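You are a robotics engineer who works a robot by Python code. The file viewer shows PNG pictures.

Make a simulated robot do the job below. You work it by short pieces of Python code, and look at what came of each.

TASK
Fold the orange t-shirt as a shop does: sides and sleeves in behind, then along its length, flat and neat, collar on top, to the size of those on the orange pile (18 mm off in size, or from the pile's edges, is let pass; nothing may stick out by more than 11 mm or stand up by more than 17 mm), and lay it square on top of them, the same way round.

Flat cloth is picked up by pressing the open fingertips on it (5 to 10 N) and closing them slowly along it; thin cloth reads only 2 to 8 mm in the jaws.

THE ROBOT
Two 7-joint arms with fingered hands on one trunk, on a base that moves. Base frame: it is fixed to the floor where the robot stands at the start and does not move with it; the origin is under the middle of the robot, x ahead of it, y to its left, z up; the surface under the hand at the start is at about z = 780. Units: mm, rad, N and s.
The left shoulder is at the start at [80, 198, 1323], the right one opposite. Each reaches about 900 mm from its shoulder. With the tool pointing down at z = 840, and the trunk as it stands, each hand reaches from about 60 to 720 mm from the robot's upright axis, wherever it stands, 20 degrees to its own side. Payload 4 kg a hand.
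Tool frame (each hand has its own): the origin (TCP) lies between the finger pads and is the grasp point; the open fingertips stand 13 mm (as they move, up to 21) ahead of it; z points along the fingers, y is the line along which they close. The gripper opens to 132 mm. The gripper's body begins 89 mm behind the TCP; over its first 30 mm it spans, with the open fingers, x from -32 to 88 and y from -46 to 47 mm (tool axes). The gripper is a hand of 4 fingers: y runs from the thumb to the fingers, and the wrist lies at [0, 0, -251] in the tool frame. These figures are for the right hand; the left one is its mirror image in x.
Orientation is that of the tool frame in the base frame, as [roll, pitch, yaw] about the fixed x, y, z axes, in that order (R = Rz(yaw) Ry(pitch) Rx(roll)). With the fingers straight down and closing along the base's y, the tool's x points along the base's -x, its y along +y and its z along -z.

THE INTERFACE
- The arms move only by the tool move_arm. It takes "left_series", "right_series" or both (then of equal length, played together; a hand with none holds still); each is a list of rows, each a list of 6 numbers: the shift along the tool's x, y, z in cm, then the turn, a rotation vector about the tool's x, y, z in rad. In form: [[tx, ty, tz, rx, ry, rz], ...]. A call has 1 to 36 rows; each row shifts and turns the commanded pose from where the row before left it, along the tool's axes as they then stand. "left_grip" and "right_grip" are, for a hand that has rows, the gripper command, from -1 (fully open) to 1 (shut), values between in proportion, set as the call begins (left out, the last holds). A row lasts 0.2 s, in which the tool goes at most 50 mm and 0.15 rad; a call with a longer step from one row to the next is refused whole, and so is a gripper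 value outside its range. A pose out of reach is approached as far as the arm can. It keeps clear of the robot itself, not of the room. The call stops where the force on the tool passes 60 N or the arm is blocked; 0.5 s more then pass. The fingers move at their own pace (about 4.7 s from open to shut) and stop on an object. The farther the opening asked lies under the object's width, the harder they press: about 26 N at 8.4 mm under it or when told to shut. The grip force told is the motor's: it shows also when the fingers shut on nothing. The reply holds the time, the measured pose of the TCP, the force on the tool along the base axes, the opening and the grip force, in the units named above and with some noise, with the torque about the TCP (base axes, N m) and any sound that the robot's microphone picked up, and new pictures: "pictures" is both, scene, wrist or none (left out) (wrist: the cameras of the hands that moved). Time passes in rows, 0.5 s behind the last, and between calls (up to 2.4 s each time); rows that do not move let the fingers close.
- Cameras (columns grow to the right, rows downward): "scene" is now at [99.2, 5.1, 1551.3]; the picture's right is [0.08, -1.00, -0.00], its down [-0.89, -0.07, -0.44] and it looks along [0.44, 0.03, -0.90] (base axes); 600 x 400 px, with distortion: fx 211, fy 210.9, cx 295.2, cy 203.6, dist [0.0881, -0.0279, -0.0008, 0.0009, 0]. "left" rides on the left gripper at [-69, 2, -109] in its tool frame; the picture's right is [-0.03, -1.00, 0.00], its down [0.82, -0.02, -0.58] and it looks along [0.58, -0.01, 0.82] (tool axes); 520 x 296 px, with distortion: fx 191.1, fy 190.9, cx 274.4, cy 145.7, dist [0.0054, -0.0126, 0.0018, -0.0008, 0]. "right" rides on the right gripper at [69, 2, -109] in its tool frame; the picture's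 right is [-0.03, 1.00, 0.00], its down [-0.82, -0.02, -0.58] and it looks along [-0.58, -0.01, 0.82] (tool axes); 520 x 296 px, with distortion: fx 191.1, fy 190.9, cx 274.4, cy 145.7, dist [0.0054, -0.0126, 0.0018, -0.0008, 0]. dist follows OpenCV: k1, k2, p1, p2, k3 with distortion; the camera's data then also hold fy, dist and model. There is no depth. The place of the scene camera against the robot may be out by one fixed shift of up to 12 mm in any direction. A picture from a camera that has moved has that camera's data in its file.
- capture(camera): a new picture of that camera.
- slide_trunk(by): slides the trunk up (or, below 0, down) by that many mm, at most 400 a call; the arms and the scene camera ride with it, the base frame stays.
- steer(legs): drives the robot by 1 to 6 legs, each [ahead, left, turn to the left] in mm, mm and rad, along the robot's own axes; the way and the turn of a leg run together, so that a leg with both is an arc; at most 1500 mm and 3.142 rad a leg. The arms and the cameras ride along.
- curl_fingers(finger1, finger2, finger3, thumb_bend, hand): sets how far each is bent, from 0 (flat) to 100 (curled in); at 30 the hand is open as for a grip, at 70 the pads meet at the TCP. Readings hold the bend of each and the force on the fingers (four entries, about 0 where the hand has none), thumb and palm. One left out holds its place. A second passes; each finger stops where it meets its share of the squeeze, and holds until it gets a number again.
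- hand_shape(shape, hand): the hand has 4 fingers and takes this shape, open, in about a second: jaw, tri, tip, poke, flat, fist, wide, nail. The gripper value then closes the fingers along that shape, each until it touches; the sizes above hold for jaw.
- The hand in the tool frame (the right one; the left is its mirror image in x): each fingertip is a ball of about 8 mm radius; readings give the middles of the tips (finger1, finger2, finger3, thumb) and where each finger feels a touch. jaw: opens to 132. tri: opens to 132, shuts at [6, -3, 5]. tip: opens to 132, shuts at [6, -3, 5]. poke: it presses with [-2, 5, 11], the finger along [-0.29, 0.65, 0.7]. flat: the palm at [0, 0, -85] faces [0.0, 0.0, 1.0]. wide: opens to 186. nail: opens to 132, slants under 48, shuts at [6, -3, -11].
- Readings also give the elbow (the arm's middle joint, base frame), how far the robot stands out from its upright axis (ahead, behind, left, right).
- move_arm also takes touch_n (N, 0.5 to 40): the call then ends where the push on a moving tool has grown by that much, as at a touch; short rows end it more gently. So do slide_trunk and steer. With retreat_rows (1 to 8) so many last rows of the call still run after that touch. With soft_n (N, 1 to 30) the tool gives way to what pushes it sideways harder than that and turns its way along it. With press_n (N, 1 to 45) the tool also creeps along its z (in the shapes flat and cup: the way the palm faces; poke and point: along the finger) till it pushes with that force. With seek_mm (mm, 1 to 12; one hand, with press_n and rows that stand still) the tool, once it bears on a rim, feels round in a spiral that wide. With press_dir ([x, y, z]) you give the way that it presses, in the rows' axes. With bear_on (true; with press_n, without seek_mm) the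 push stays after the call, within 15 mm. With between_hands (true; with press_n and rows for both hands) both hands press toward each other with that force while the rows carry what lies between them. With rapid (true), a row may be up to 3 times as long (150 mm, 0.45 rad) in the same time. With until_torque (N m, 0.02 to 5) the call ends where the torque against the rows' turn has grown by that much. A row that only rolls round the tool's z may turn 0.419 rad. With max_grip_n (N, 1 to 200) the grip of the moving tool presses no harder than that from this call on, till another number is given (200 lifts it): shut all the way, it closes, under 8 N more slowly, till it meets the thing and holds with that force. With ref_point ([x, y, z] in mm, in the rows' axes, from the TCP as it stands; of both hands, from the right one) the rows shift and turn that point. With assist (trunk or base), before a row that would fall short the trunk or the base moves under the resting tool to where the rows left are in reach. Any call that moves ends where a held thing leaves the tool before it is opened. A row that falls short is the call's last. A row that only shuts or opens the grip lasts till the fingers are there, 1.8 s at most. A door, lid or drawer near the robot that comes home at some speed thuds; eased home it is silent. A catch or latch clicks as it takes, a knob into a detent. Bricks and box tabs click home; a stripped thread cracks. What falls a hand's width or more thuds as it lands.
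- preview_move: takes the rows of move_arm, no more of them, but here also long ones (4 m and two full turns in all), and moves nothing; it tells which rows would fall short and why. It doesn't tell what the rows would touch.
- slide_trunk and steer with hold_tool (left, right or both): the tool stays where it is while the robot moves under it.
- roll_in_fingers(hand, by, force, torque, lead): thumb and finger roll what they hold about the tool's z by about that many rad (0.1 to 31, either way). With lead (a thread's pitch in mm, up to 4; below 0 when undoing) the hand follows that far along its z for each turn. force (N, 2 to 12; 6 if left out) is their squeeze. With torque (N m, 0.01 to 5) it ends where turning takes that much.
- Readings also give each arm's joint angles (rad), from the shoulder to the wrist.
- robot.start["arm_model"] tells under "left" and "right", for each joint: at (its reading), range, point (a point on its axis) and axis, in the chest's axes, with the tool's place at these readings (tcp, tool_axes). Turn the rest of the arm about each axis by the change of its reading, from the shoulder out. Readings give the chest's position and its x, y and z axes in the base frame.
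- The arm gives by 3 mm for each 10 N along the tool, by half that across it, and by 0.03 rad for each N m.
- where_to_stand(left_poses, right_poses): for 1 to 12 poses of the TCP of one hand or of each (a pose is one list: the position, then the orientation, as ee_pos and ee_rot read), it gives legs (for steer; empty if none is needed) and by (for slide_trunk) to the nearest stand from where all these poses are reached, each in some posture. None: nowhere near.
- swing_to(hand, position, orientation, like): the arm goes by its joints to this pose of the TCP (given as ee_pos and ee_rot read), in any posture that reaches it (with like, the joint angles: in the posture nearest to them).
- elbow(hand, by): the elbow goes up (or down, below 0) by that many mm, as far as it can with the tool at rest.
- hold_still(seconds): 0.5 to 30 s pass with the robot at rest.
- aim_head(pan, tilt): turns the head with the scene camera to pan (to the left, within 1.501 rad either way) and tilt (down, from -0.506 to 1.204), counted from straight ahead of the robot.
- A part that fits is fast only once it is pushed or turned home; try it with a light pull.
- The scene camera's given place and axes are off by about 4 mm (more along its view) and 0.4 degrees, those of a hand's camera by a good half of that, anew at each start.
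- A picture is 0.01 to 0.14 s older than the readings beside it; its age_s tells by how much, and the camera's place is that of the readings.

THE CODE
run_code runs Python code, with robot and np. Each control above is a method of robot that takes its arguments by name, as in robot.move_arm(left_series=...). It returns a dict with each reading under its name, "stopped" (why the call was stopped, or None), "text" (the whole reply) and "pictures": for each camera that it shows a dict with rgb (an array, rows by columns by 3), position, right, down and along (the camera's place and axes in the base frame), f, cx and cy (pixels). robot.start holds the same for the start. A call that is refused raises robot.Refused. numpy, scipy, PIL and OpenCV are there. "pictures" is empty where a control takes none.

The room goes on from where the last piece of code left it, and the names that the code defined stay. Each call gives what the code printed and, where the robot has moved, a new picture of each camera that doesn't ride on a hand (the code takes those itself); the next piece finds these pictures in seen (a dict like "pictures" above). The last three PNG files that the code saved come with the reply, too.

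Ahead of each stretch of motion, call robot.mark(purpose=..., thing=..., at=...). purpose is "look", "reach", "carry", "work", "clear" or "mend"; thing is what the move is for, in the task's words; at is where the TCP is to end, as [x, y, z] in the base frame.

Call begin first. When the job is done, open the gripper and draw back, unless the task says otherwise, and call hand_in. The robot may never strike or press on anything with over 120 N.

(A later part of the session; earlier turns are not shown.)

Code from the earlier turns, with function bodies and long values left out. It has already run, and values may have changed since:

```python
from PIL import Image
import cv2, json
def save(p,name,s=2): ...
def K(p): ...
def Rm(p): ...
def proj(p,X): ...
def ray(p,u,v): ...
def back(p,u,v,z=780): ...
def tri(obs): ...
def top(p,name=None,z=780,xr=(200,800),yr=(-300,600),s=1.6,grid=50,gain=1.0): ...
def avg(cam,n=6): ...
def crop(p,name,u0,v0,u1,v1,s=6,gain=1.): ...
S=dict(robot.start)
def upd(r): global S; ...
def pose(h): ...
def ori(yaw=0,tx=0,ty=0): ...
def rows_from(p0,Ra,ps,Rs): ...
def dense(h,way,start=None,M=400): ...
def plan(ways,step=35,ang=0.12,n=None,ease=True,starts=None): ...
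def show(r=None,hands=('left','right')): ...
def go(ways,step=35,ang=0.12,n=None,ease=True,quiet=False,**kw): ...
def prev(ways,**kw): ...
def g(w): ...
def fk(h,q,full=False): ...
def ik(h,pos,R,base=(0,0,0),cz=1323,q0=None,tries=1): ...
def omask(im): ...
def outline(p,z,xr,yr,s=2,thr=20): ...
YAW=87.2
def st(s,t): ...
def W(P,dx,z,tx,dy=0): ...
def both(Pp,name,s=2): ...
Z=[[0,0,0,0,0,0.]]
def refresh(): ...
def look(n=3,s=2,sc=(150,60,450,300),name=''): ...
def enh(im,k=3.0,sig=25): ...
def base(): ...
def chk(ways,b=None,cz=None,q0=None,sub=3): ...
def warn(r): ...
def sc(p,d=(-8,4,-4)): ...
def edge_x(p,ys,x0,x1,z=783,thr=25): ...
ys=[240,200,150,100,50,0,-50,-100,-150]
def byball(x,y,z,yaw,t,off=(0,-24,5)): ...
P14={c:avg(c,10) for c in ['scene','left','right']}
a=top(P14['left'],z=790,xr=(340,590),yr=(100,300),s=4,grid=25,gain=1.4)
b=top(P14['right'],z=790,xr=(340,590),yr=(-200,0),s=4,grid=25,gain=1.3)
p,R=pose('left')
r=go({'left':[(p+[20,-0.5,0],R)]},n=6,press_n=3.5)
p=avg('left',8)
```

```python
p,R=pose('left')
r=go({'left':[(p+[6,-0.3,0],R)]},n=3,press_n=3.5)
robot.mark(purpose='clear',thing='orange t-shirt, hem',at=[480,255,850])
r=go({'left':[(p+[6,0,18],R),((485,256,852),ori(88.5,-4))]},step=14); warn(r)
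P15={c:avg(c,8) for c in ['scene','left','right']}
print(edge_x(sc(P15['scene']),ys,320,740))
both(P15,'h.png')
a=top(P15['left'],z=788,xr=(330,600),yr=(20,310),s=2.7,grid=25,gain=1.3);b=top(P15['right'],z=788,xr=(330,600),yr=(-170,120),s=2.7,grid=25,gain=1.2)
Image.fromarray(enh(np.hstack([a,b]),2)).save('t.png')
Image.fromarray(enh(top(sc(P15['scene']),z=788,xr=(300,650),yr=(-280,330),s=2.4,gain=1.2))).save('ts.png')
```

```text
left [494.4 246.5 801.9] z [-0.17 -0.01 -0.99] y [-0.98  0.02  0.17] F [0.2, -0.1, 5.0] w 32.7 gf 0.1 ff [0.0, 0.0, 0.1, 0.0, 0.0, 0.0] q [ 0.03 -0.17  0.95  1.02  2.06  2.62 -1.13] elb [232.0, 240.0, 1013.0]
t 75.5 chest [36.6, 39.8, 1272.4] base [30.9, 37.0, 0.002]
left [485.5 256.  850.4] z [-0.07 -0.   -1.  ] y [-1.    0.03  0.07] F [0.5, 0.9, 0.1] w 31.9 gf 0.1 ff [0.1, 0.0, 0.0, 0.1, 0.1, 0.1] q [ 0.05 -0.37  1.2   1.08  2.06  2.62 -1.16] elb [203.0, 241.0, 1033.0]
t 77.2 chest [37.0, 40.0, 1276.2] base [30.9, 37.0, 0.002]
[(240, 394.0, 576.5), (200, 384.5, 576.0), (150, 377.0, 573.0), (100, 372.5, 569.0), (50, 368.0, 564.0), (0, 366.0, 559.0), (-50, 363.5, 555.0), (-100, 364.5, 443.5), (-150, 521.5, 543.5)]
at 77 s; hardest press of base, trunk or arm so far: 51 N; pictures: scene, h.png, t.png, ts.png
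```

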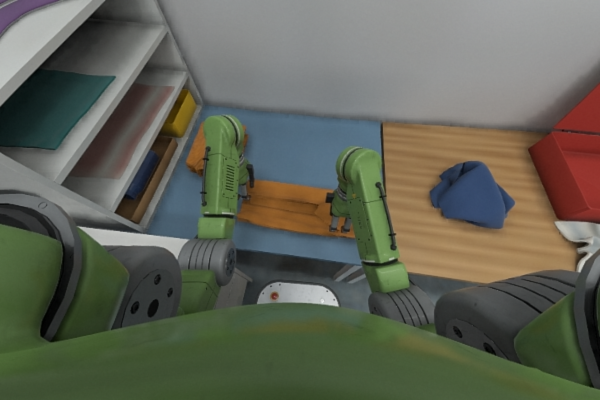

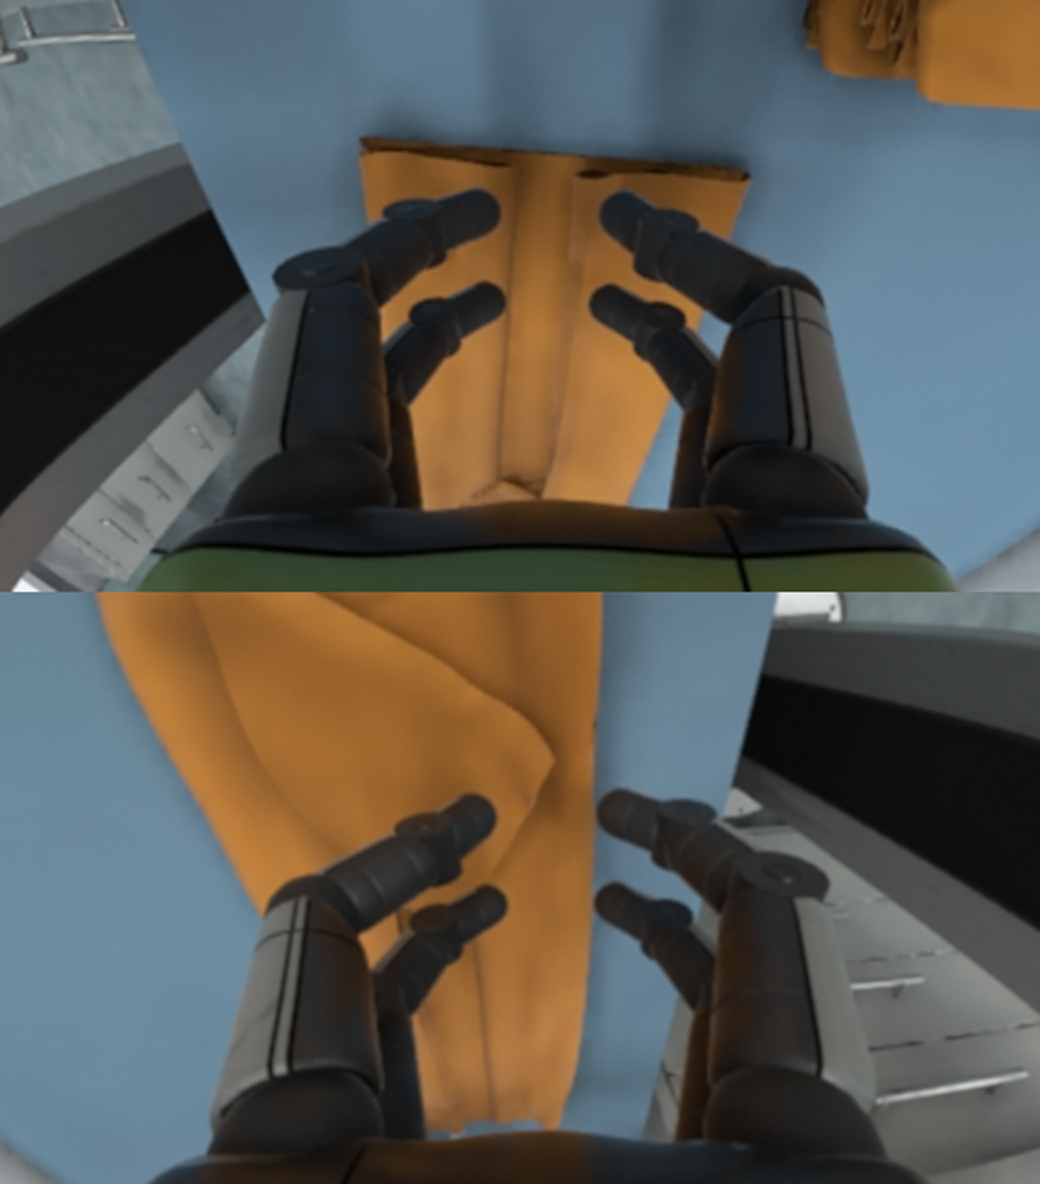

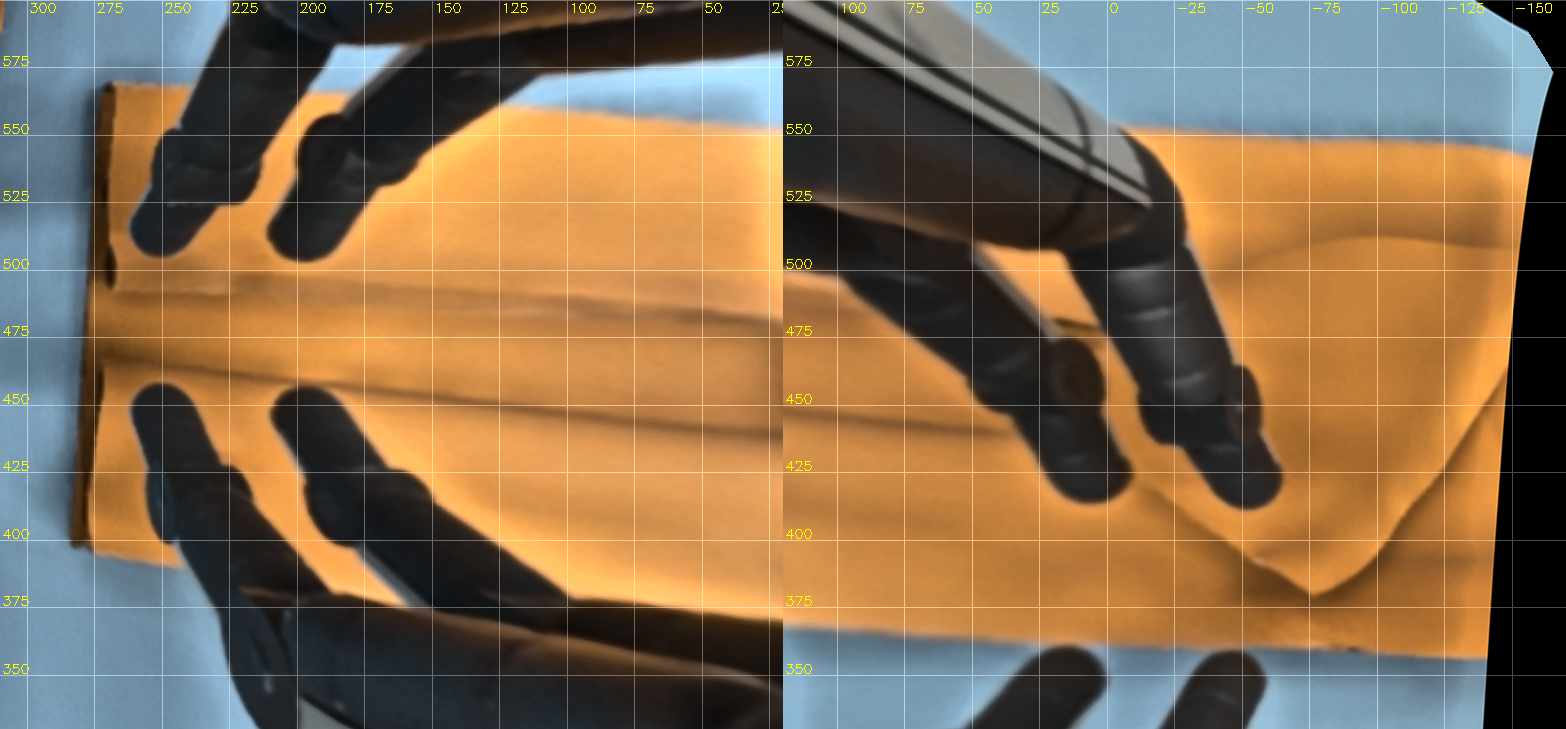

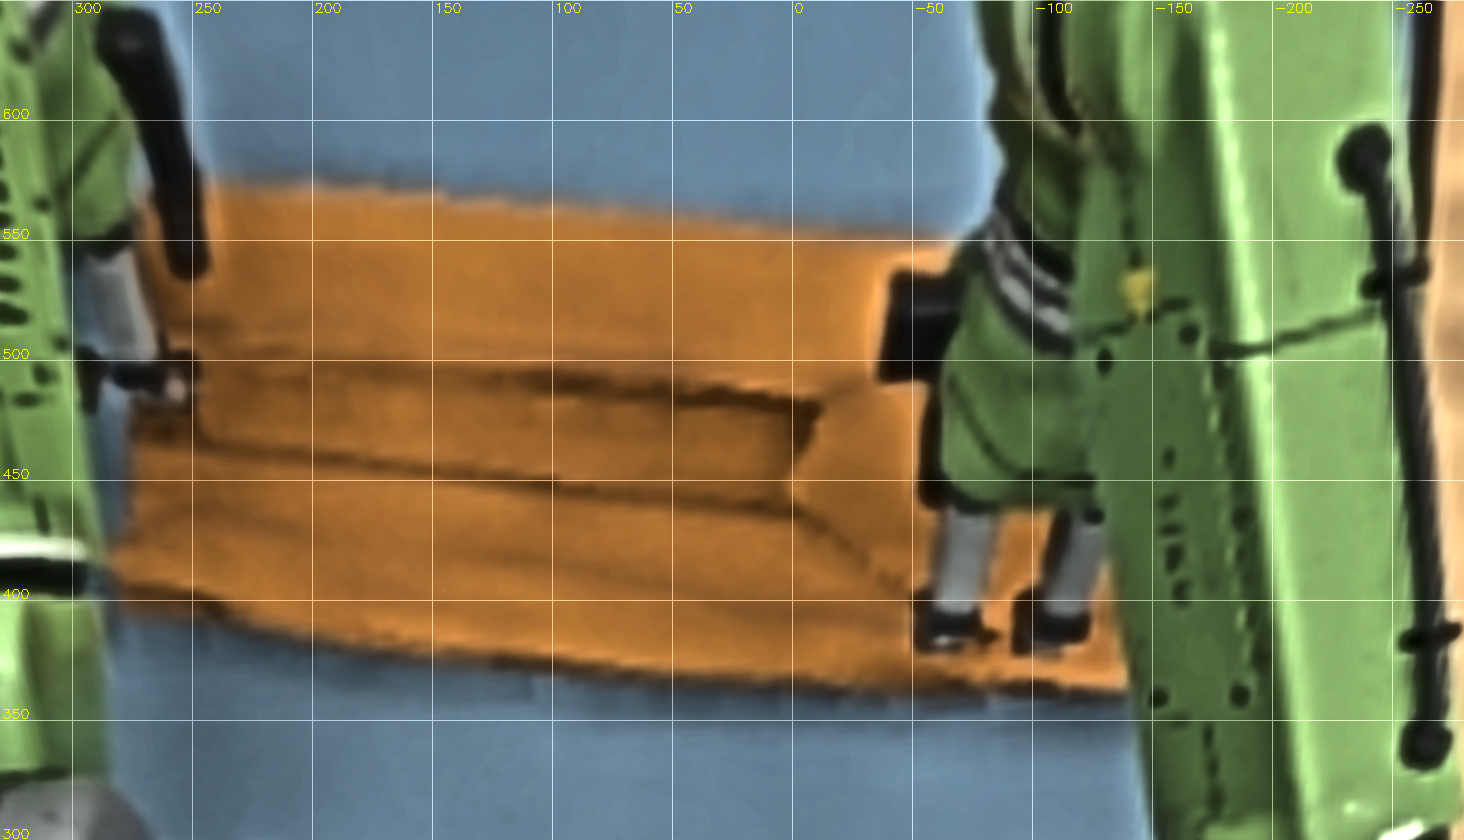

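```python
def segd(a,b,c,d):
    t=np.linspace(0,1,25)[:,None]; A=a+(b-a)*t; B=c+(d-c)*t
    return np.min(np.linalg.norm(A[:,None]-B[None],axis=2))
def caps(h,q):
    T,A,pts=fk(h,q,True); sx=1 if h=='right' else -1
    cam=T+A@np.array([sx*66,0,-109])
    return {'ua':(pts[2],pts[3],62),'fa':(pts[3],pts[4],55),'fb':(pts[4],pts[5],52),'wr':(pts[5],T-A[:,2]*110,46),'hd':(T-A[:,2]*100,T-A[:,2]*20,34),'cam':(cam,cam,24)}
def clear(ql,qr):
    a,b=caps('left',ql),caps('right',qr)
    return min((round(segd(a[i][0],a[i][1],b[j][0],b[j][1])-a[i][2]-b[j][2]),i,j) for i in a for j in b)
def chk2(ways,b=None,cz=None,q0=None,verbose=True):
    b0,cz0=base(); b=b or b0; cz=cz or cz0
    q={h:np.array(S[h+'_joint angles']) for h in ('left','right')} if q0 is None else dict(q0)
    for i in range(len(next(iter(ways.values())))):
        e={}
        for h in ways: e[h],q[h]=ik(h,ways[h][i][0],ways[h][i][1],base=b,cz=cz,q0=q[h])
        if verbose: print(i,{h:round(v,1) for h,v in e.items()},clear(q['left'],q['right']),q['left'].round(2),q['right'].round(2),'uaL',fk('left',q['left'],True)[2][2].round(),'uaR',fk('right',q['right'],True)[2][2].round())
    return q
print('R at hem')
wR={'left':[((450,265,850),ori(130)),((425,254,797),ori(177,0,-4))],'right':[((500,60,870),ori(130)),((540,248,797),ori(177,0,2))]}
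chk2(wR); prev(wR)
print('L at hem')
wL={'left':[((520,265,850),ori(45)),((540,248,797),ori(-3,0,-8))],'right':[((410,60,870),ori(45)),((425,254,797),ori(-3,0,6))]}
chk2(wL); prev(wL)
```

```text
R at hem
0 {'left': np.float64(0.0), 'right': np.float64(0.0)} (108, 'fb', 'fb') [ 0.08 -0.47  1.03  1.45  2.    2.69 -0.53] [-0.51 -0.08  1.04  0.99  2.12  2.55 -1.2 ] uaL [   3.  192. -149.] uaR [  67. -204. -167.]
1 {'left': np.float64(0.0), 'right': np.float64(0.0)} (-2, 'fb', 'fb') [ 0.11 -0.41  0.68  1.67  2.2   2.55  0.42] [-0.75  0.75  0.27  0.5   2.6   1.82 -1.34] uaL [  13.  191. -154.] uaR [ 163. -119. -122.]
18 rows
every row is in reach
left fingertips at the last pose, as now bent (base frame): [[405.0, 231.0, 793.0], [441.0, 229.0, 794.0], [444.0, 277.0, 790.0], [407.0, 279.0, 790.0]]
right fingertips at the last pose, as now bent (base frame): [[557.0, 223.0, 791.0], [521.0, 225.0, 791.0], [524.0, 273.0, 793.0], [560.0, 271.0, 793.0]]
L at hem
0 {'left': np.float64(0.0), 'right': np.float64(0.0)} (99, 'fb', 'wr') [ 0.07 -0.31  1.21  0.98  2.22  2.41 -1.77] [-0.64 -0.34  1.03  1.36  1.87  2.83  0.15] uaL [  29.  194. -160.] uaR [  34. -231. -158.]
1 {'left': np.float64(0.0), 'right': np.float64(0.0)} (-58, 'fb', 'wr') [ 0.1  -0.2   1.08  0.85  2.52  2.17 -2.46] [-0.89  0.29  0.44  1.06  2.48  2.12  1.8 ] uaL [  46.  194. -164.] uaR [ 110. -160. -160.]
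18 rows
left hand would fall short: row 16 (row 16: the arm would meet the other arm; short by 4.0 mm and 0.052 rad; another posture of the arm reaches the last pose; with assist the robot looks for a place from which the rows are in reach)
right hand would fall short: row 16 (row 16: the arm would meet the other arm; short by 13.0 mm and 0.035 rad; no clear posture reaches the last pose from here; it does with the base 71.0 mm ahead and 71.0 to the left; it does with the tool turned by [0.192, 0.175, 0.017] rad about the base axes; with assist the robot looks for a place from which the rows are in reach)
left fingertips at the last pose, as now bent (base frame): [[559.0, 270.0, 789.0], [523.0, 272.0, 789.0], [520.0, 224.0, 795.0], [557.0, 222.0, 796.0]]
right fingertips at the last pose, as now bent (base frame): [[408.0, 279.0, 794.0], [444.0, 278.0, 794.0], [442.0, 230.0, 789.0], [406.0, 232.0, 789.0]]
at 77 s; hardest press of base, trunk or arm so far: 51 N; pictures: scene
```

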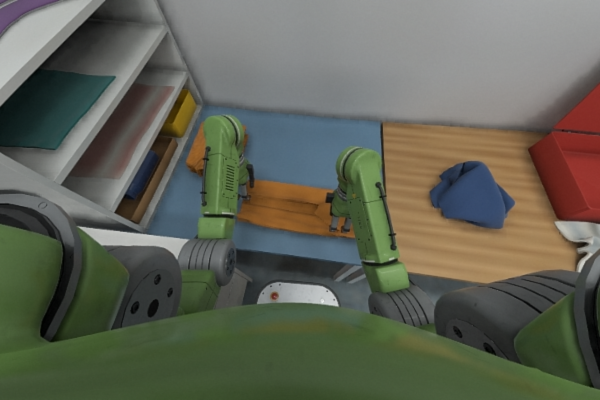

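```python
def overlay(p,qs,name,s=3):
    im=cv2.resize(p['rgb'],None,fx=s,fy=s,interpolation=cv2.INTER_CUBIC)
    c=np.array(S['chest position']); Rb=np.array(S['chest axes']).T
    for h,q in qs.items():
        for k,(a,b,r_) in caps(h,q).items():
            for t in (0,1):
                X=c+Rb@(a+(b-a)*t); uv=proj(p,X)[0]; d=(X-p['position'])@Rm(p)[2]
                cv2.circle(im,tuple(((uv+.5)*s).astype(int)),int(r_*211/d*s),(255,0,0),1); cv2.circle(im,tuple(((uv+.5)*s).astype(int)),3,(255,255,0),-1)
    Image.fromarray(im[200:1100,300:1500]).save(name)
overlay(sc(P15['scene']),{h:np.array(S[h+'_joint angles']) for h in ('left','right')},'o.png')
for sep in (115,105,95,85,75):
    w={'left':[((450,265,850),ori(130)),((540-sep,254,797),ori(177,0,0))],'right':[((500,60,870),ori(130)),((540,248,797),ori(177,0,0))]}
    q=chk2(w,verbose=False); t=robot.preview_move(**plan(w))['text']; print(sep,clear(q['left'],q['right']),t[:130])
```

```text
115 (-20, 'fb', 'fb') right hand would fall short: row 18 (row 18: the arm would meet the other arm; short by 5.0 mm and 0.017 rad; the last pose is in 
105 (-27, 'fb', 'fb') left hand would fall short: row 17 (row 17: the arm would meet the other arm; short by 5.0 mm and 0.052 rad; another posture of th
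95 (-34, 'fb', 'fb') left hand would fall short: row 17 (row 17: the arm would meet the other arm; short by 5.0 mm and 0.052 rad; another posture of th
85 (-41, 'fb', 'fb') right hand would fall short: row 16, 17 (row 16: the arm would meet the other arm; short by 19.0 mm and 0.07 rad; the last pose is
75 (-48, 'fb', 'fb') left hand would fall short: row 16 (row 16: the arm would meet the other arm; short by 5.0 mm and 0.035 rad; another posture of th
at 77 s; hardest press of base, trunk or arm so far: 51 N; pictures: scene, o.png
```

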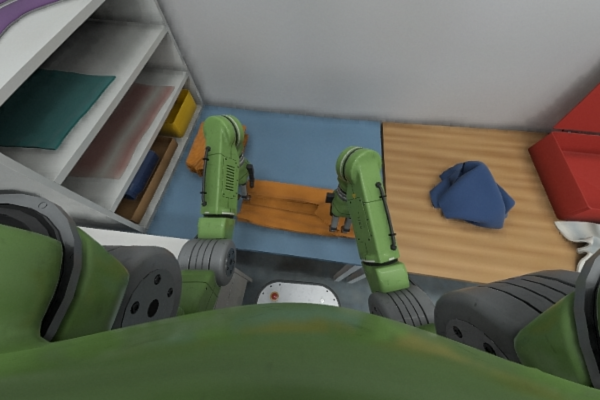

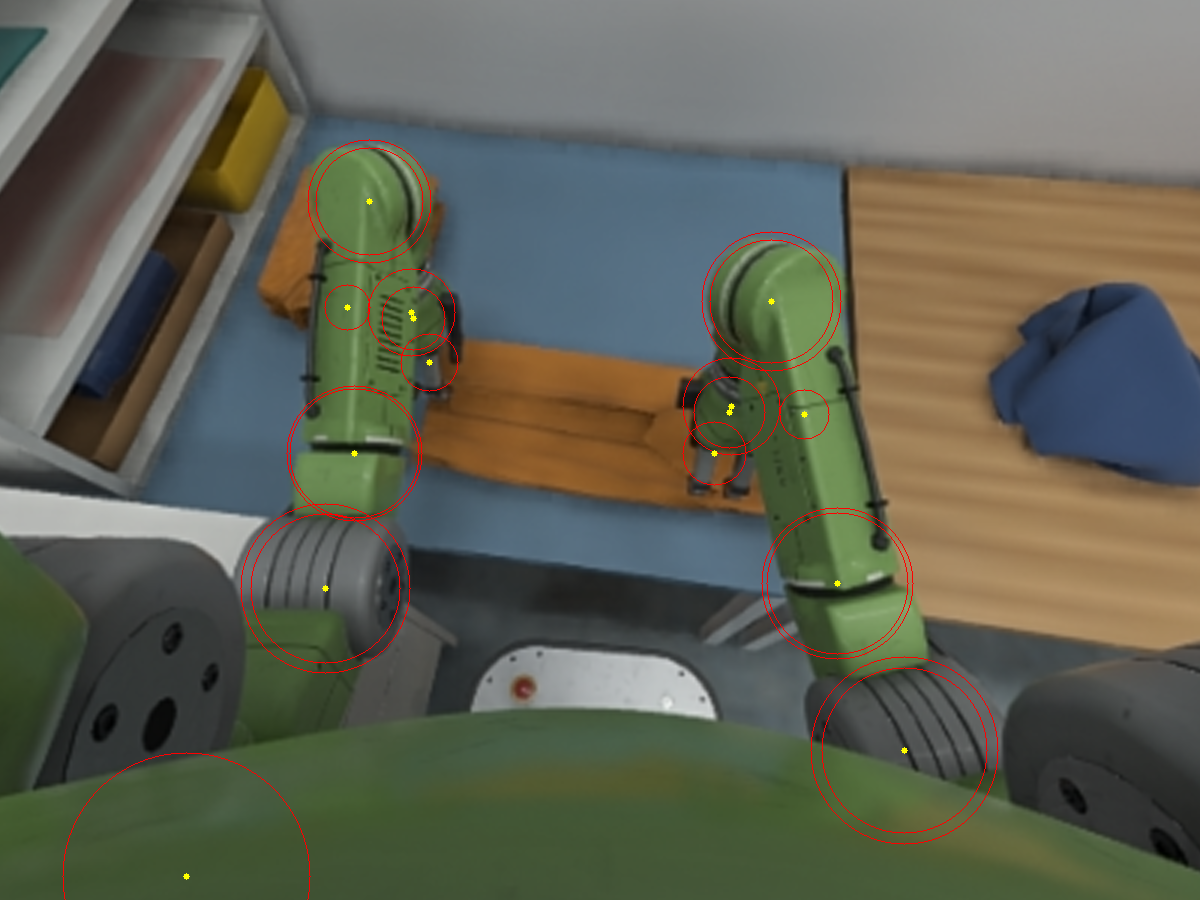

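```python
YH=176.7
HL=np.array([425,252.]);HR=np.array([540,245.5])
arc=[(0,797),(-0.06,850),(-0.25,915),(-0.5,940),(-0.75,915),(-0.92,860),(-1,818)]
def foldway(aL,aR,bL,bR,tl=(-12,-12,-12,-10,-7,-4,-2),tr=(0,2,9,18,27,32,34)):
    w={'left':[],'right':[]}
    for (f,z),a,b in zip(arc,tl,tr):
        f=-f; yw=YH+1.5*f
        w['left'].append((np.r_[aL+(bL-aL)*f,z],ori(yw,0,a))); w['right'].append((np.r_[aR+(bR-aR)*f,z],ori(yw,0,b)))
    return w
w=foldway(HL-[1,16],HR-[1,16],np.array([393,-164.]),np.array([508,-168.]))
q=chk2(wR,verbose=False); chk2(w,q0=q)
def prevlong(w):
    out={}
    for h in w:
        p0,Ra=pose(h); out[h+'_series']=rows_from(p0,Ra,[np.array(a[0],float) for a in w[h]],[a[1] for a in w[h]])
    t=robot.preview_move(**out)['text']; return '\n'.join(l for l in t.split('\n') if 'fingertips' not in l)
print(prevlong({h:wR[h][:1]+w[h] for h in w}))
for dy in (20,40,60): print('R+',dy,prevlong({'left':[((425,330,860),ori(130))]*2,'right':[wR['right'][0],((500-dy,245+dy/2,797),ori(177))]})[:200])
for dy in (20,50,80): print('L-',dy,prevlong({'left':[((450,100,860),ori(130)),((393-dy/2,-164-dy,818),ori(177))],'right':[((420,-250,900),ori(90)),((450,-450,900),ori(90))]})[:200])
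```

```text
0 {'left': np.float64(0.0), 'right': np.float64(0.0)} (17, 'fb', 'fb') [ 0.16 -0.39  0.65  1.67  2.33  2.57  0.4 ] [-0.74  0.69  0.34  0.53  2.54  1.88 -1.37] uaL [  16.  187. -155.] uaR [ 158. -126. -130.]
1 {'left': np.float64(0.0), 'right': np.float64(0.0)} (22, 'fb', 'fb') [ 0.08 -0.52  0.95  1.6   2.16  2.77  0.32] [-0.7   0.48  0.63  0.64  2.43  2.13 -1.55] uaL [  -5.  190. -145.] uaR [ 138. -148. -149.]
2 {'left': np.float64(0.0), 'right': np.float64(0.0)} (32, 'wr', 'wr') [-0.17 -0.7   1.37  1.44  2.11  2.83  0.53] [-0.54  0.12  1.05  0.8   2.36  2.42 -1.85] uaL [ -28.  215. -128.] uaR [  96. -187. -167.]
3 {'left': np.float64(0.0), 'right': np.float64(0.0)} (37, 'wr', 'wr') [-0.5  -0.59  1.44  1.29  2.05  2.83  0.84] [-0.26 -0.18  1.29  0.95  2.44  2.55 -2.15] uaL [  -3.  242. -140.] uaR [  49. -206. -165.]
4 {'left': np.float64(0.0), 'right': np.float64(0.0)} (33, 'wr', 'fb') [-0.76 -0.25  1.15  1.21  2.05  2.74  1.15] [ 0.07 -0.32  1.29  1.    2.62  2.56 -2.43] uaL [  50.  226. -163.] uaR [  26. -194. -159.]
5 {'left': np.float64(0.0), 'right': np.float64(0.0)} (14, 'wr', 'fb') [-0.9   0.03  0.82  1.12  2.22  2.47  1.49] [ 0.28 -0.29  1.17  0.92  2.75  2.48 -2.61] uaL [  82.  194. -168.] uaR [  33. -184. -161.]
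6 {'left': np.float64(0.0), 'right': np.float64(0.0)} (1, 'wr', 'fb') [-0.96  0.18  0.63  1.03  2.33  2.28  1.67] [ 0.37 -0.22  1.06  0.85  2.82  2.39 -2.68] uaL [  97.  173. -165.] uaR [  45. -184. -164.]
every row is in reach
R+ 20 every row is in reach
R+ 40 right hand would fall short: row 2 (row 2: the arm would meet the other arm; short by 11.0 mm and 0.035 rad; no clear posture reaches the last pose from here; it does with the base 0.0 mm ahead and 10
R+ 60 right hand would fall short: row 2 (row 2: the arm would meet the other arm; short by 33.0 mm and 0.122 rad; no clear posture reaches the last pose from here; it does with the base 71.0 mm ahead and -
L- 20 left hand would fall short: row 2 (row 2: the arm would meet the other arm; short by 75.0 mm and 0.209 rad; the last pose is in reach with the trunk moved by -150.0 mm; with assist the robot looks for
L- 50 left hand would fall short: row 2 (row 2: the arm would meet the other arm; short by 110.0 mm and 0.262 rad; the last pose is in reach with the trunk moved by 100.0 mm; with assist the robot looks for
L- 80 left hand would fall short: row 2 (row 2: the arm would meet the other arm; short by 145.0 mm and 0.332 rad; the last pose is in reach with the trunk moved by -150.0 mm; with assist the robot looks fo
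at 77 s; hardest press of base, trunk or arm so far: 51 N; pictures: scene
```

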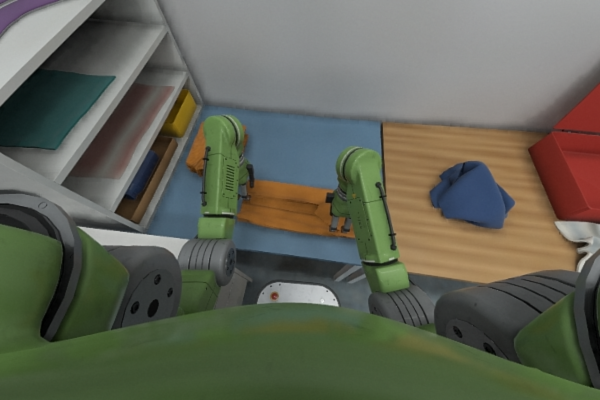

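```python
robot.mark(purpose='reach',thing='orange t-shirt, near hem corner',at=[425,252,798])
ways={'left':[((432,253,838),ori(165)),(np.r_[HL,806],ori(YH))],'right':[((500,70,868),ori(150)),((520,120,860),ori(165))]}
chk2(ways); pv=prev(ways,step=28,ang=0.11)
assert 'every row is in reach' in pv['text']
r=go(ways,step=28,ang=0.11); warn(r)
r=upd(robot.move_arm(left_series=Z*6,press_n=7)); show(r,('left',))
def pinch(h,d,dist,rows=6,extra=2,F=7):
    """shut while the hand shifts along d, so that the inner pads stay where they are"""
    p,R=pose(h); v=R.inv().apply(np.array(d,float)*dist/rows)/10
    r=upd(robot.move_arm(**{h+'_series':[[float(v[0]),float(v[1]),float(v[2]),0,0,0]]*rows+Z*extra,h+'_grip':1},press_n=F)); show(r,(h,)); warn(r); return r
robot.mark(purpose='work',thing='pinch the near hem corner of the orange t-shirt',at=[424,237,798])
pinch('left',[-0.058,-0.998,0],15)
P16=look(n=4,sc=(150,100,450,320))
```

```text
0 {'left': np.float64(0.0), 'right': np.float64(0.0)} (93, 'fb', 'fb') [ 0.05 -0.42  0.81  1.65  1.9   2.81  0.02] [-0.53 -0.08  1.07  0.94  2.16  2.49 -1.49] uaL [  10.  194. -153.] uaR [  68. -204. -167.]
1 {'left': np.float64(0.0), 'right': np.float64(0.0)} (65, 'fb', 'wr') [ 0.04 -0.35  0.6   1.75  2.03  2.65  0.36] [-0.6   0.14  0.92  0.8   2.26  2.37 -1.59] uaL [  21.  195. -157.] uaR [  98. -185. -166.]
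20 rows
every row is in reach
left fingertips at the last pose, as now bent (base frame): [[405.0, 229.0, 801.0], [441.0, 227.0, 801.0], [444.0, 275.0, 801.0], [407.0, 277.0, 801.0]]
right fingertips at the last pose, as now bent (base frame): [[531.0, 92.0, 855.0], [497.0, 102.0, 855.0], [509.0, 148.0, 855.0], [544.0, 139.0, 855.0]]
left [424.8 253.3 805.7] z [ 0.    0.01 -1.  ] y [-0.06 -1.   -0.01] F [0.7, 1.7, 0.4] w 31.9 gf 0.1 ff [0.1, 0.1, 0.0, 0.0, 0.0, 0.0] q [ 0.05 -0.36  0.6   1.76  2.03  2.65  0.35] elb [130.0, 238.0, 964.0]
right [520.1 120.5 859.9] z [ 0. -0. -1.] y [-0.26 -0.97  0.  ] F [-0.5, 1.9, -0.3] w 31.5 gf 0.0 ff [0.0, 0.0, 0.0, 0.0, 0.0, 0.0] q [-0.61  0.13  0.94  0.78  2.26  2.35 -1.58] elb [268.0, -52.0, 1061.0]
t 82.4 chest [37.5, 40.7, 1276.3] base [30.9, 37.0, 0.002]
left [425.1 253.2 797.7] z [ 0.    0.01 -1.  ] y [-0.06 -1.   -0.01] F [-0.6, 0.0, 5.2] w 32.7 gf 0.0 ff [0.1, 0.0, 0.1, 0.1, 0.0, 0.0] q [ 0.05 -0.34  0.55  1.77  2.07  2.61  0.39] elb [129.0, 238.0, 961.0]
t 83.8 chest [36.8, 40.4, 1276.3] base [30.9, 37.0, 0.002]
left [424.9 238.1 798.2] z [ 0.    0.01 -1.  ] y [-0.06 -1.   -0.01] F [0.1, 1.5, 6.6] w 2.3 gf 25.8 ff [0.1, 0.1, 0.1, 0.0, 0.0, 0.0] q [-0.   -0.34  0.54  1.78  2.06  2.61  0.44] elb [129.0, 237.0, 961.0]
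t 85.9 chest [37.2, 40.8, 1276.2] base [30.9, 37.0, 0.002]
at 86 s; hardest press of base, trunk or arm so far: 51 N; pictures: scene, h.png, c.png
```

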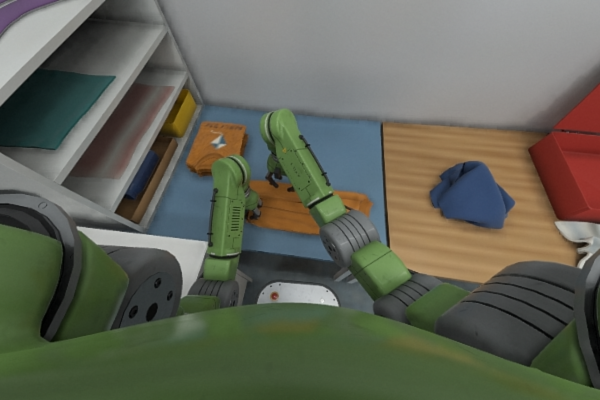

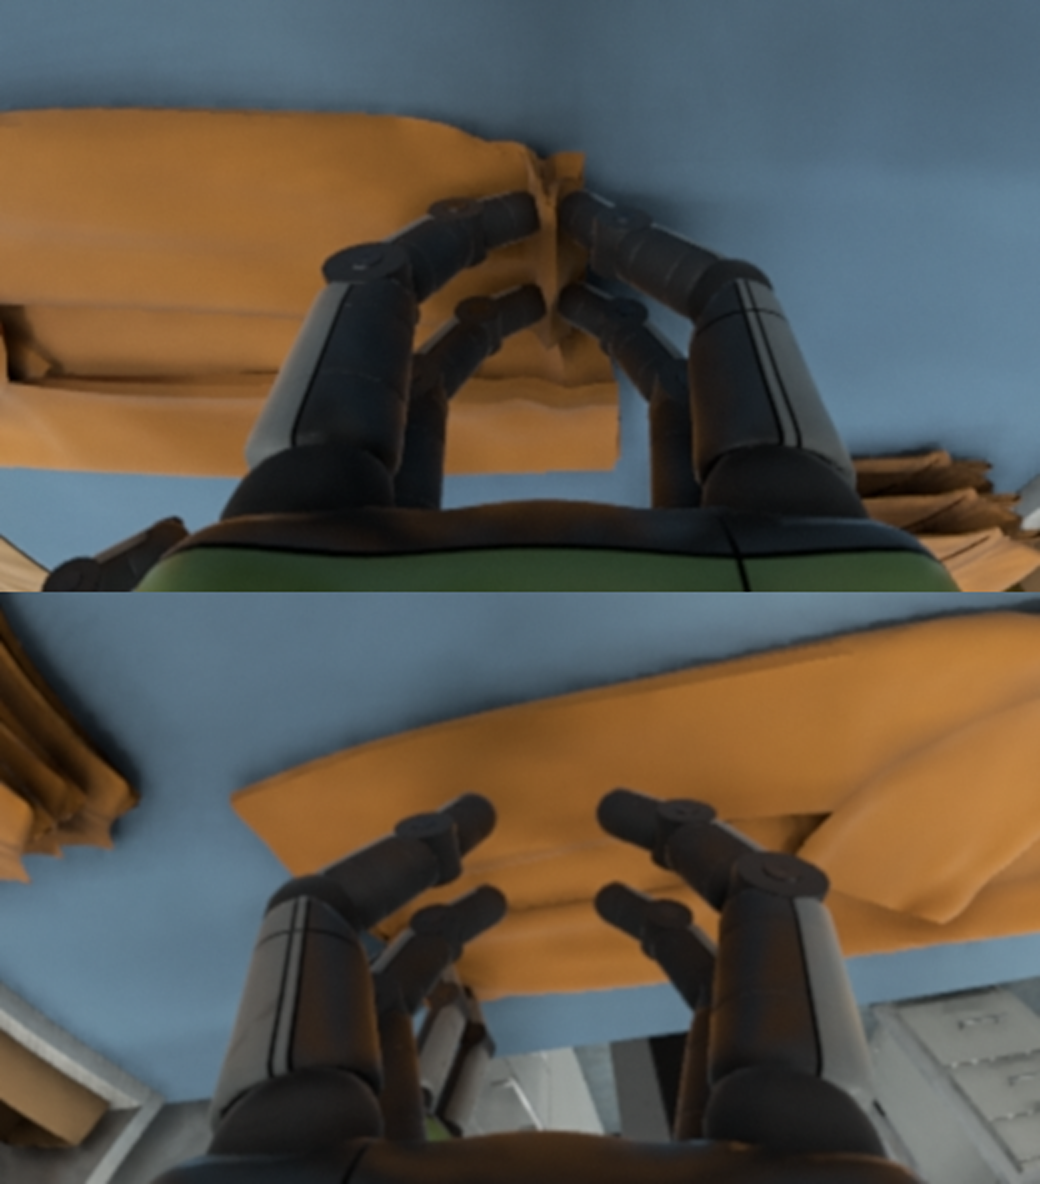

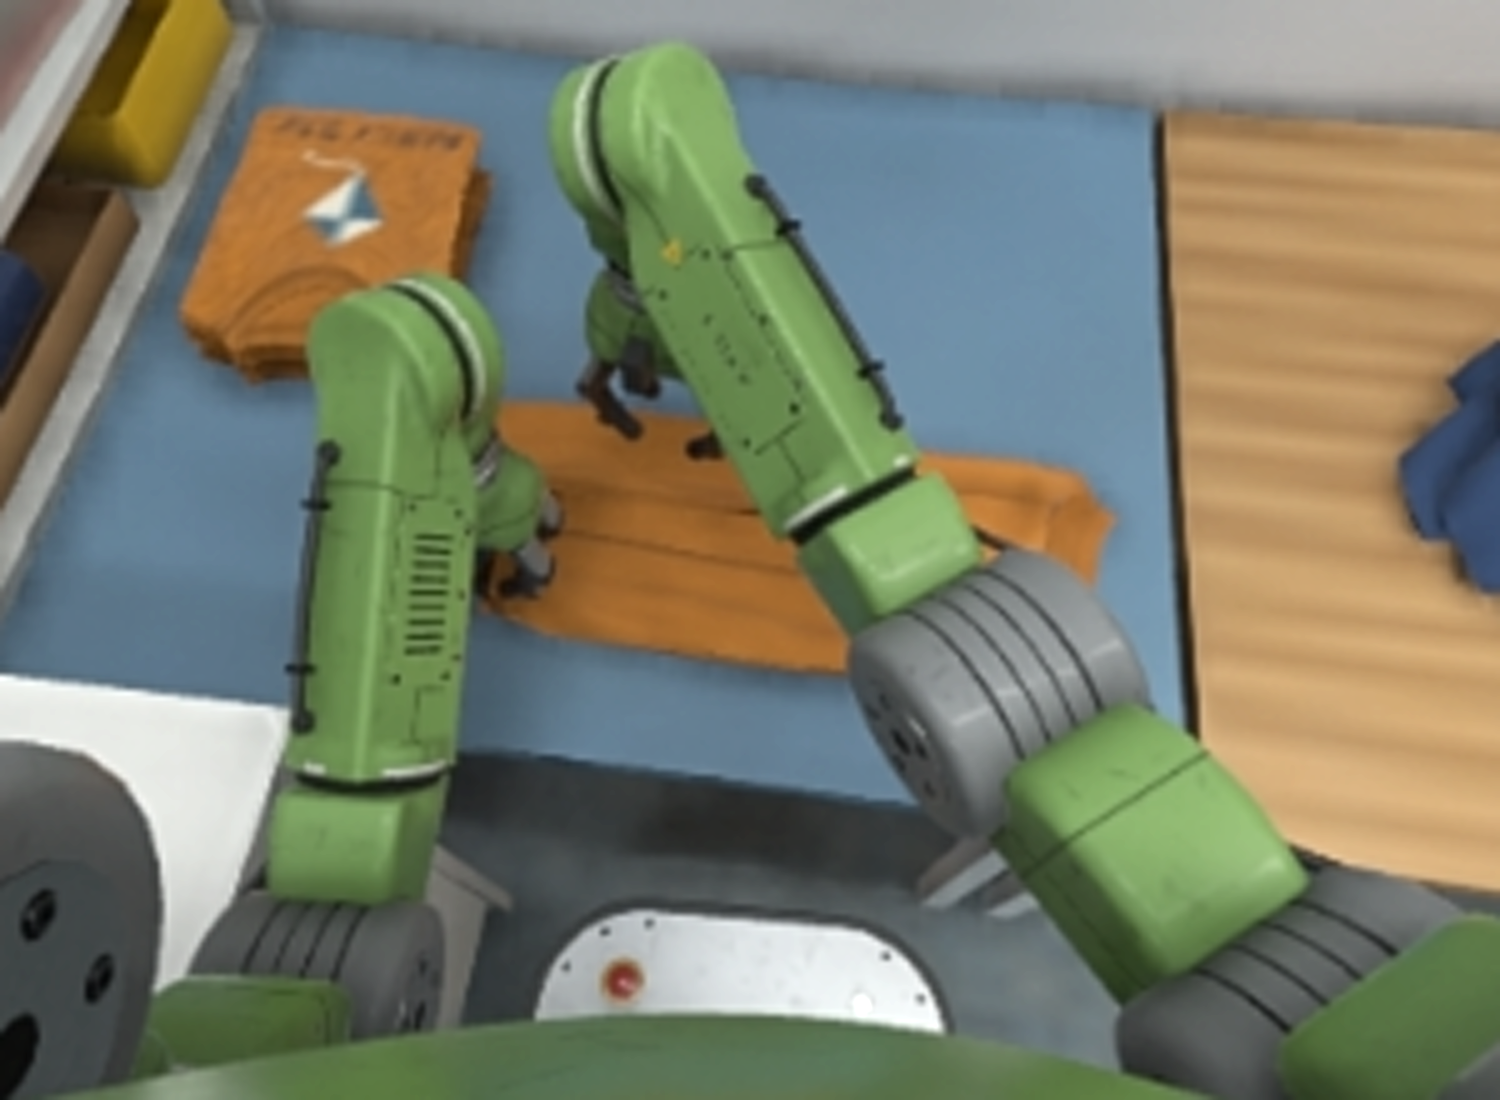

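```python
a=top(P16['left'],z=788,xr=(330,620),yr=(60,320),s=3,grid=25,gain=1.3);b=top(P16['right'],z=790,xr=(330,620),yr=(60,320),s=3,grid=25,gain=1.2)
Image.fromarray(enh(np.hstack([a,b]),2)).save('t.png')
Image.fromarray(enh(top(sc(P16['scene']),z=788,xr=(300,650),yr=(-280,330),s=2.4,gain=1.2))).save('ts.png')
print(tri([(P16['left'],617/2-.25,467/2-.25),(P16['right'],231/2-.25,(799-592)/2-.25)]))
```

```text
(array([561.07350646, 270.75986996, 790.14117309]), [array([0.4, 0.4]), array([ 0.7, -0.1])])
at 86 s; hardest press of base, trunk or arm so far: 51 N; pictures: t.png, ts.png
```

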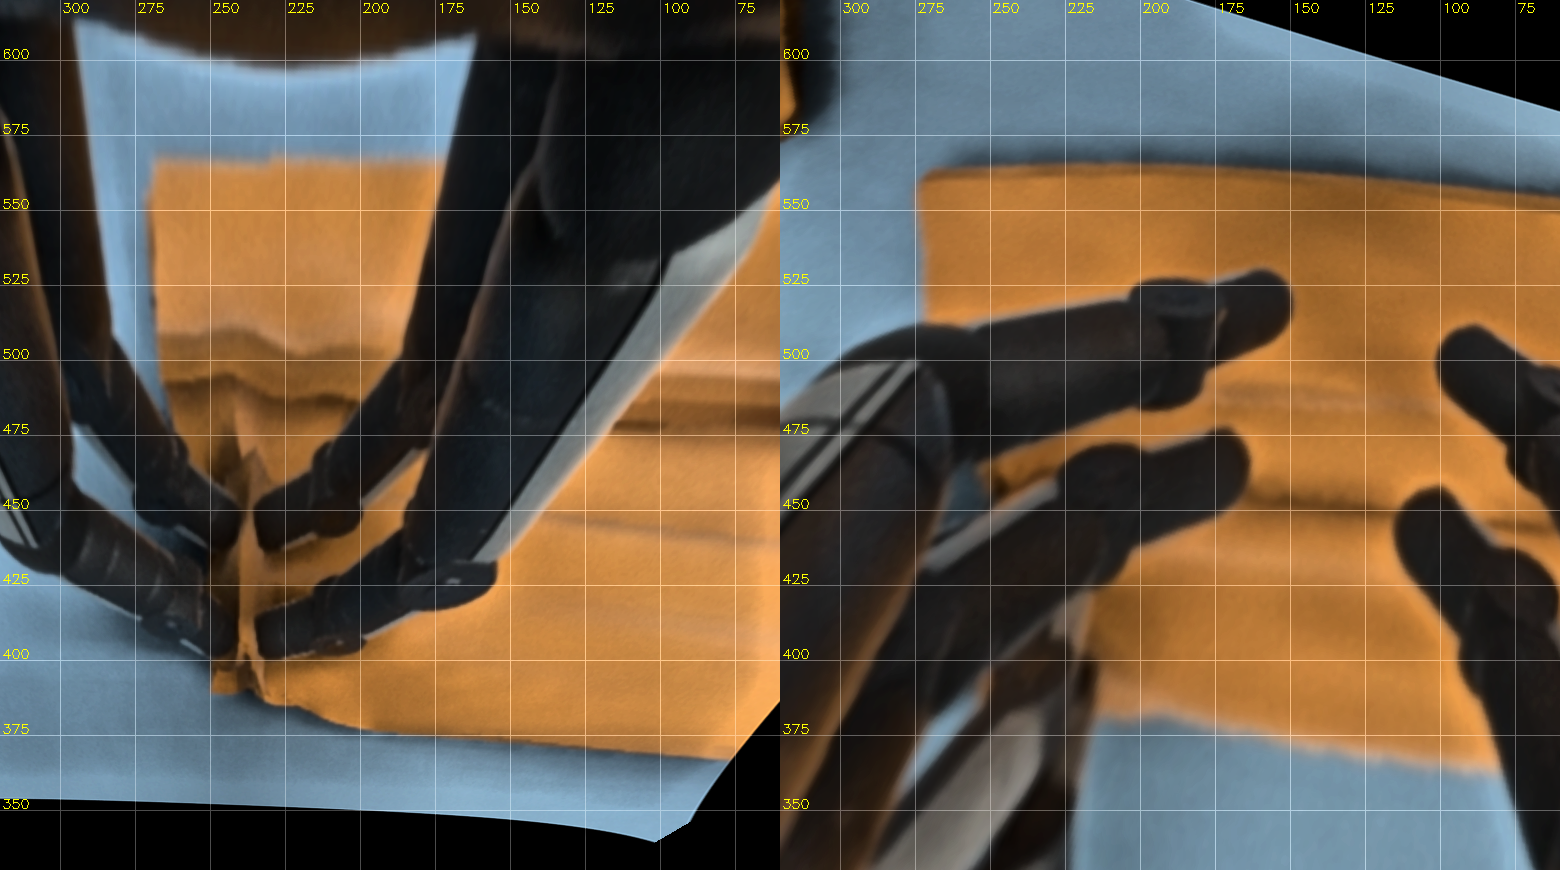

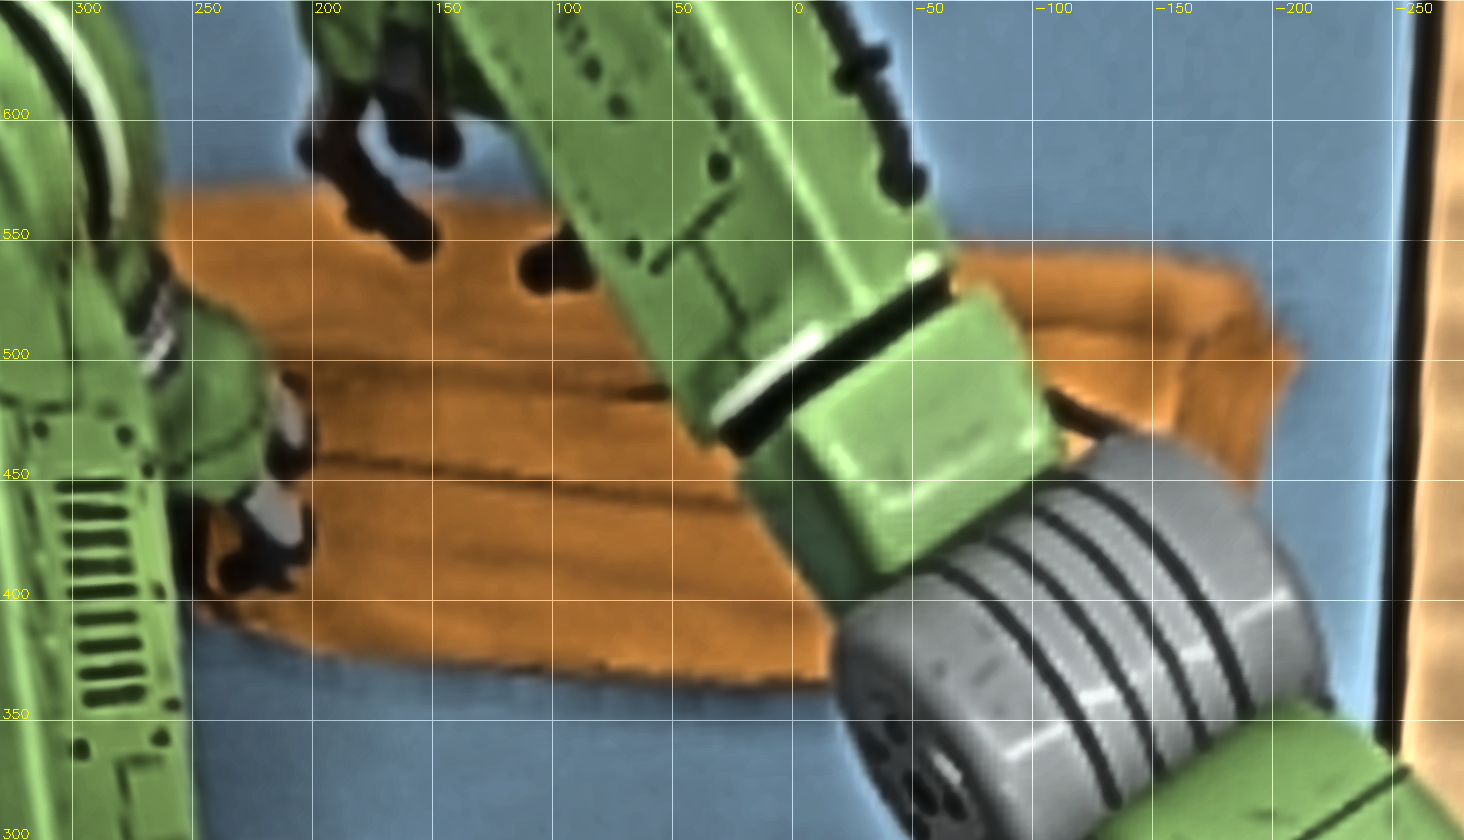

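```python
HR=np.array([535,243.])
robot.mark(purpose='reach',thing='orange t-shirt, far hem corner',at=[535,243,798])
ways={'left':[((425,239,805),ori(YH,1,-14)),((425,239,805),ori(YH,1,-15))],'right':[((534,232,836),ori(177)),(np.r_[HR,806],ori(179))]}
chk2(ways); pv=prev(ways,step=20,ang=0.08)
assert 'every row is in reach' in pv['text']
r=go(ways,step=20,ang=0.08); warn(r)
assert not r['stopped']
r=upd(robot.move_arm(right_series=Z*6,press_n=7)); show(r,('right',)); warn(r)
robot.mark(purpose='work',thing='pinch the far hem corner of the orange t-shirt',at=[535,228,798])
pinch('right',[-0.02,-1,0],15)
P17=look(n=4,sc=(150,100,450,320))
```

```text
0 {'left': np.float64(0.0), 'right': np.float64(0.0)} (27, 'wr', 'wr') [ 0.2  -0.32  0.53  1.78  2.29  2.66  0.31] [-0.75  0.61  0.5   0.54  2.46  2.03 -1.45] uaL [  27.  187. -159.] uaR [ 150. -132. -137.]
1 {'left': np.float64(0.0), 'right': np.float64(0.0)} (20, 'fb', 'fb') [ 0.21 -0.32  0.52  1.77  2.31  2.67  0.3 ] [-0.76  0.71  0.35  0.49  2.54  1.88 -1.39] uaL [  28.  187. -159.] uaR [ 159. -122. -127.]
11 rows
every row is in reach
left fingertips at the last pose, as now bent (base frame): [[406.0, 229.0, 802.0], [442.0, 229.0, 801.0], [443.0, 246.0, 795.0], [406.0, 248.0, 795.0]]
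right fingertips at the last pose, as now bent (base frame): [[552.0, 219.0, 801.0], [516.0, 219.0, 801.0], [517.0, 267.0, 802.0], [553.0, 267.0, 801.0]]
left [423.8 238.  803.6] z [ 0.02 -0.26 -0.97] y [-0.06 -0.96  0.26] F [0.4, 1.1, 0.3] w 2.7 gf 25.8 ff [0.0, 0.0, 0.0, 0.0, 0.0, 0.0] q [ 0.21 -0.33  0.52  1.78  2.31  2.67  0.3 ] elb [130.0, 240.0, 960.0]
right [534.4 243.5 805.9] z [-0.01 -0.   -1.  ] y [-0.02 -1.    0.  ] F [-1.9, 0.9, 0.9] w 31.5 gf 0.0 ff [0.0, 0.1, 0.0, 0.1, 0.0, 0.0] q [-0.76  0.72  0.34  0.49  2.54  1.89 -1.4 ] elb [314.0, 32.0, 1099.0]
t 89.4 chest [37.8, 41.5, 1276.2] base [30.9, 37.0, 0.002]
right [535.1 243.9 797.5] z [-0.  0. -1.] y [-0.02 -1.   -0.  ] F [-1.1, 2.1, 6.4] w 31.9 gf 0.0 ff [0.0, 0.0, 0.0, 0.0, 0.0, 0.0] q [-0.76  0.74  0.3   0.48  2.56  1.85 -1.38] elb [315.0, 33.0, 1100.0]
t 91.1 chest [36.8, 41.1, 1276.4] base [30.9, 37.0, 0.002]
right [535.4 228.3 798.8] z [-0.    0.01 -1.  ] y [-0.02 -1.   -0.01] F [-0.4, 2.3, 8.1] w 1.5 gf 14.1 ff [0.1, 0.0, 0.0, 0.0, 0.1, 0.0] q [-0.74  0.65  0.38  0.53  2.54  1.9  -1.42] elb [310.0, 21.0, 1088.0]
t 93.2 chest [36.7, 40.6, 1276.3] base [30.9, 36.9, 0.002]
at 99 s; hardest press of base, trunk or arm so far: 51 N; pictures: scene, h.png, c.png
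```

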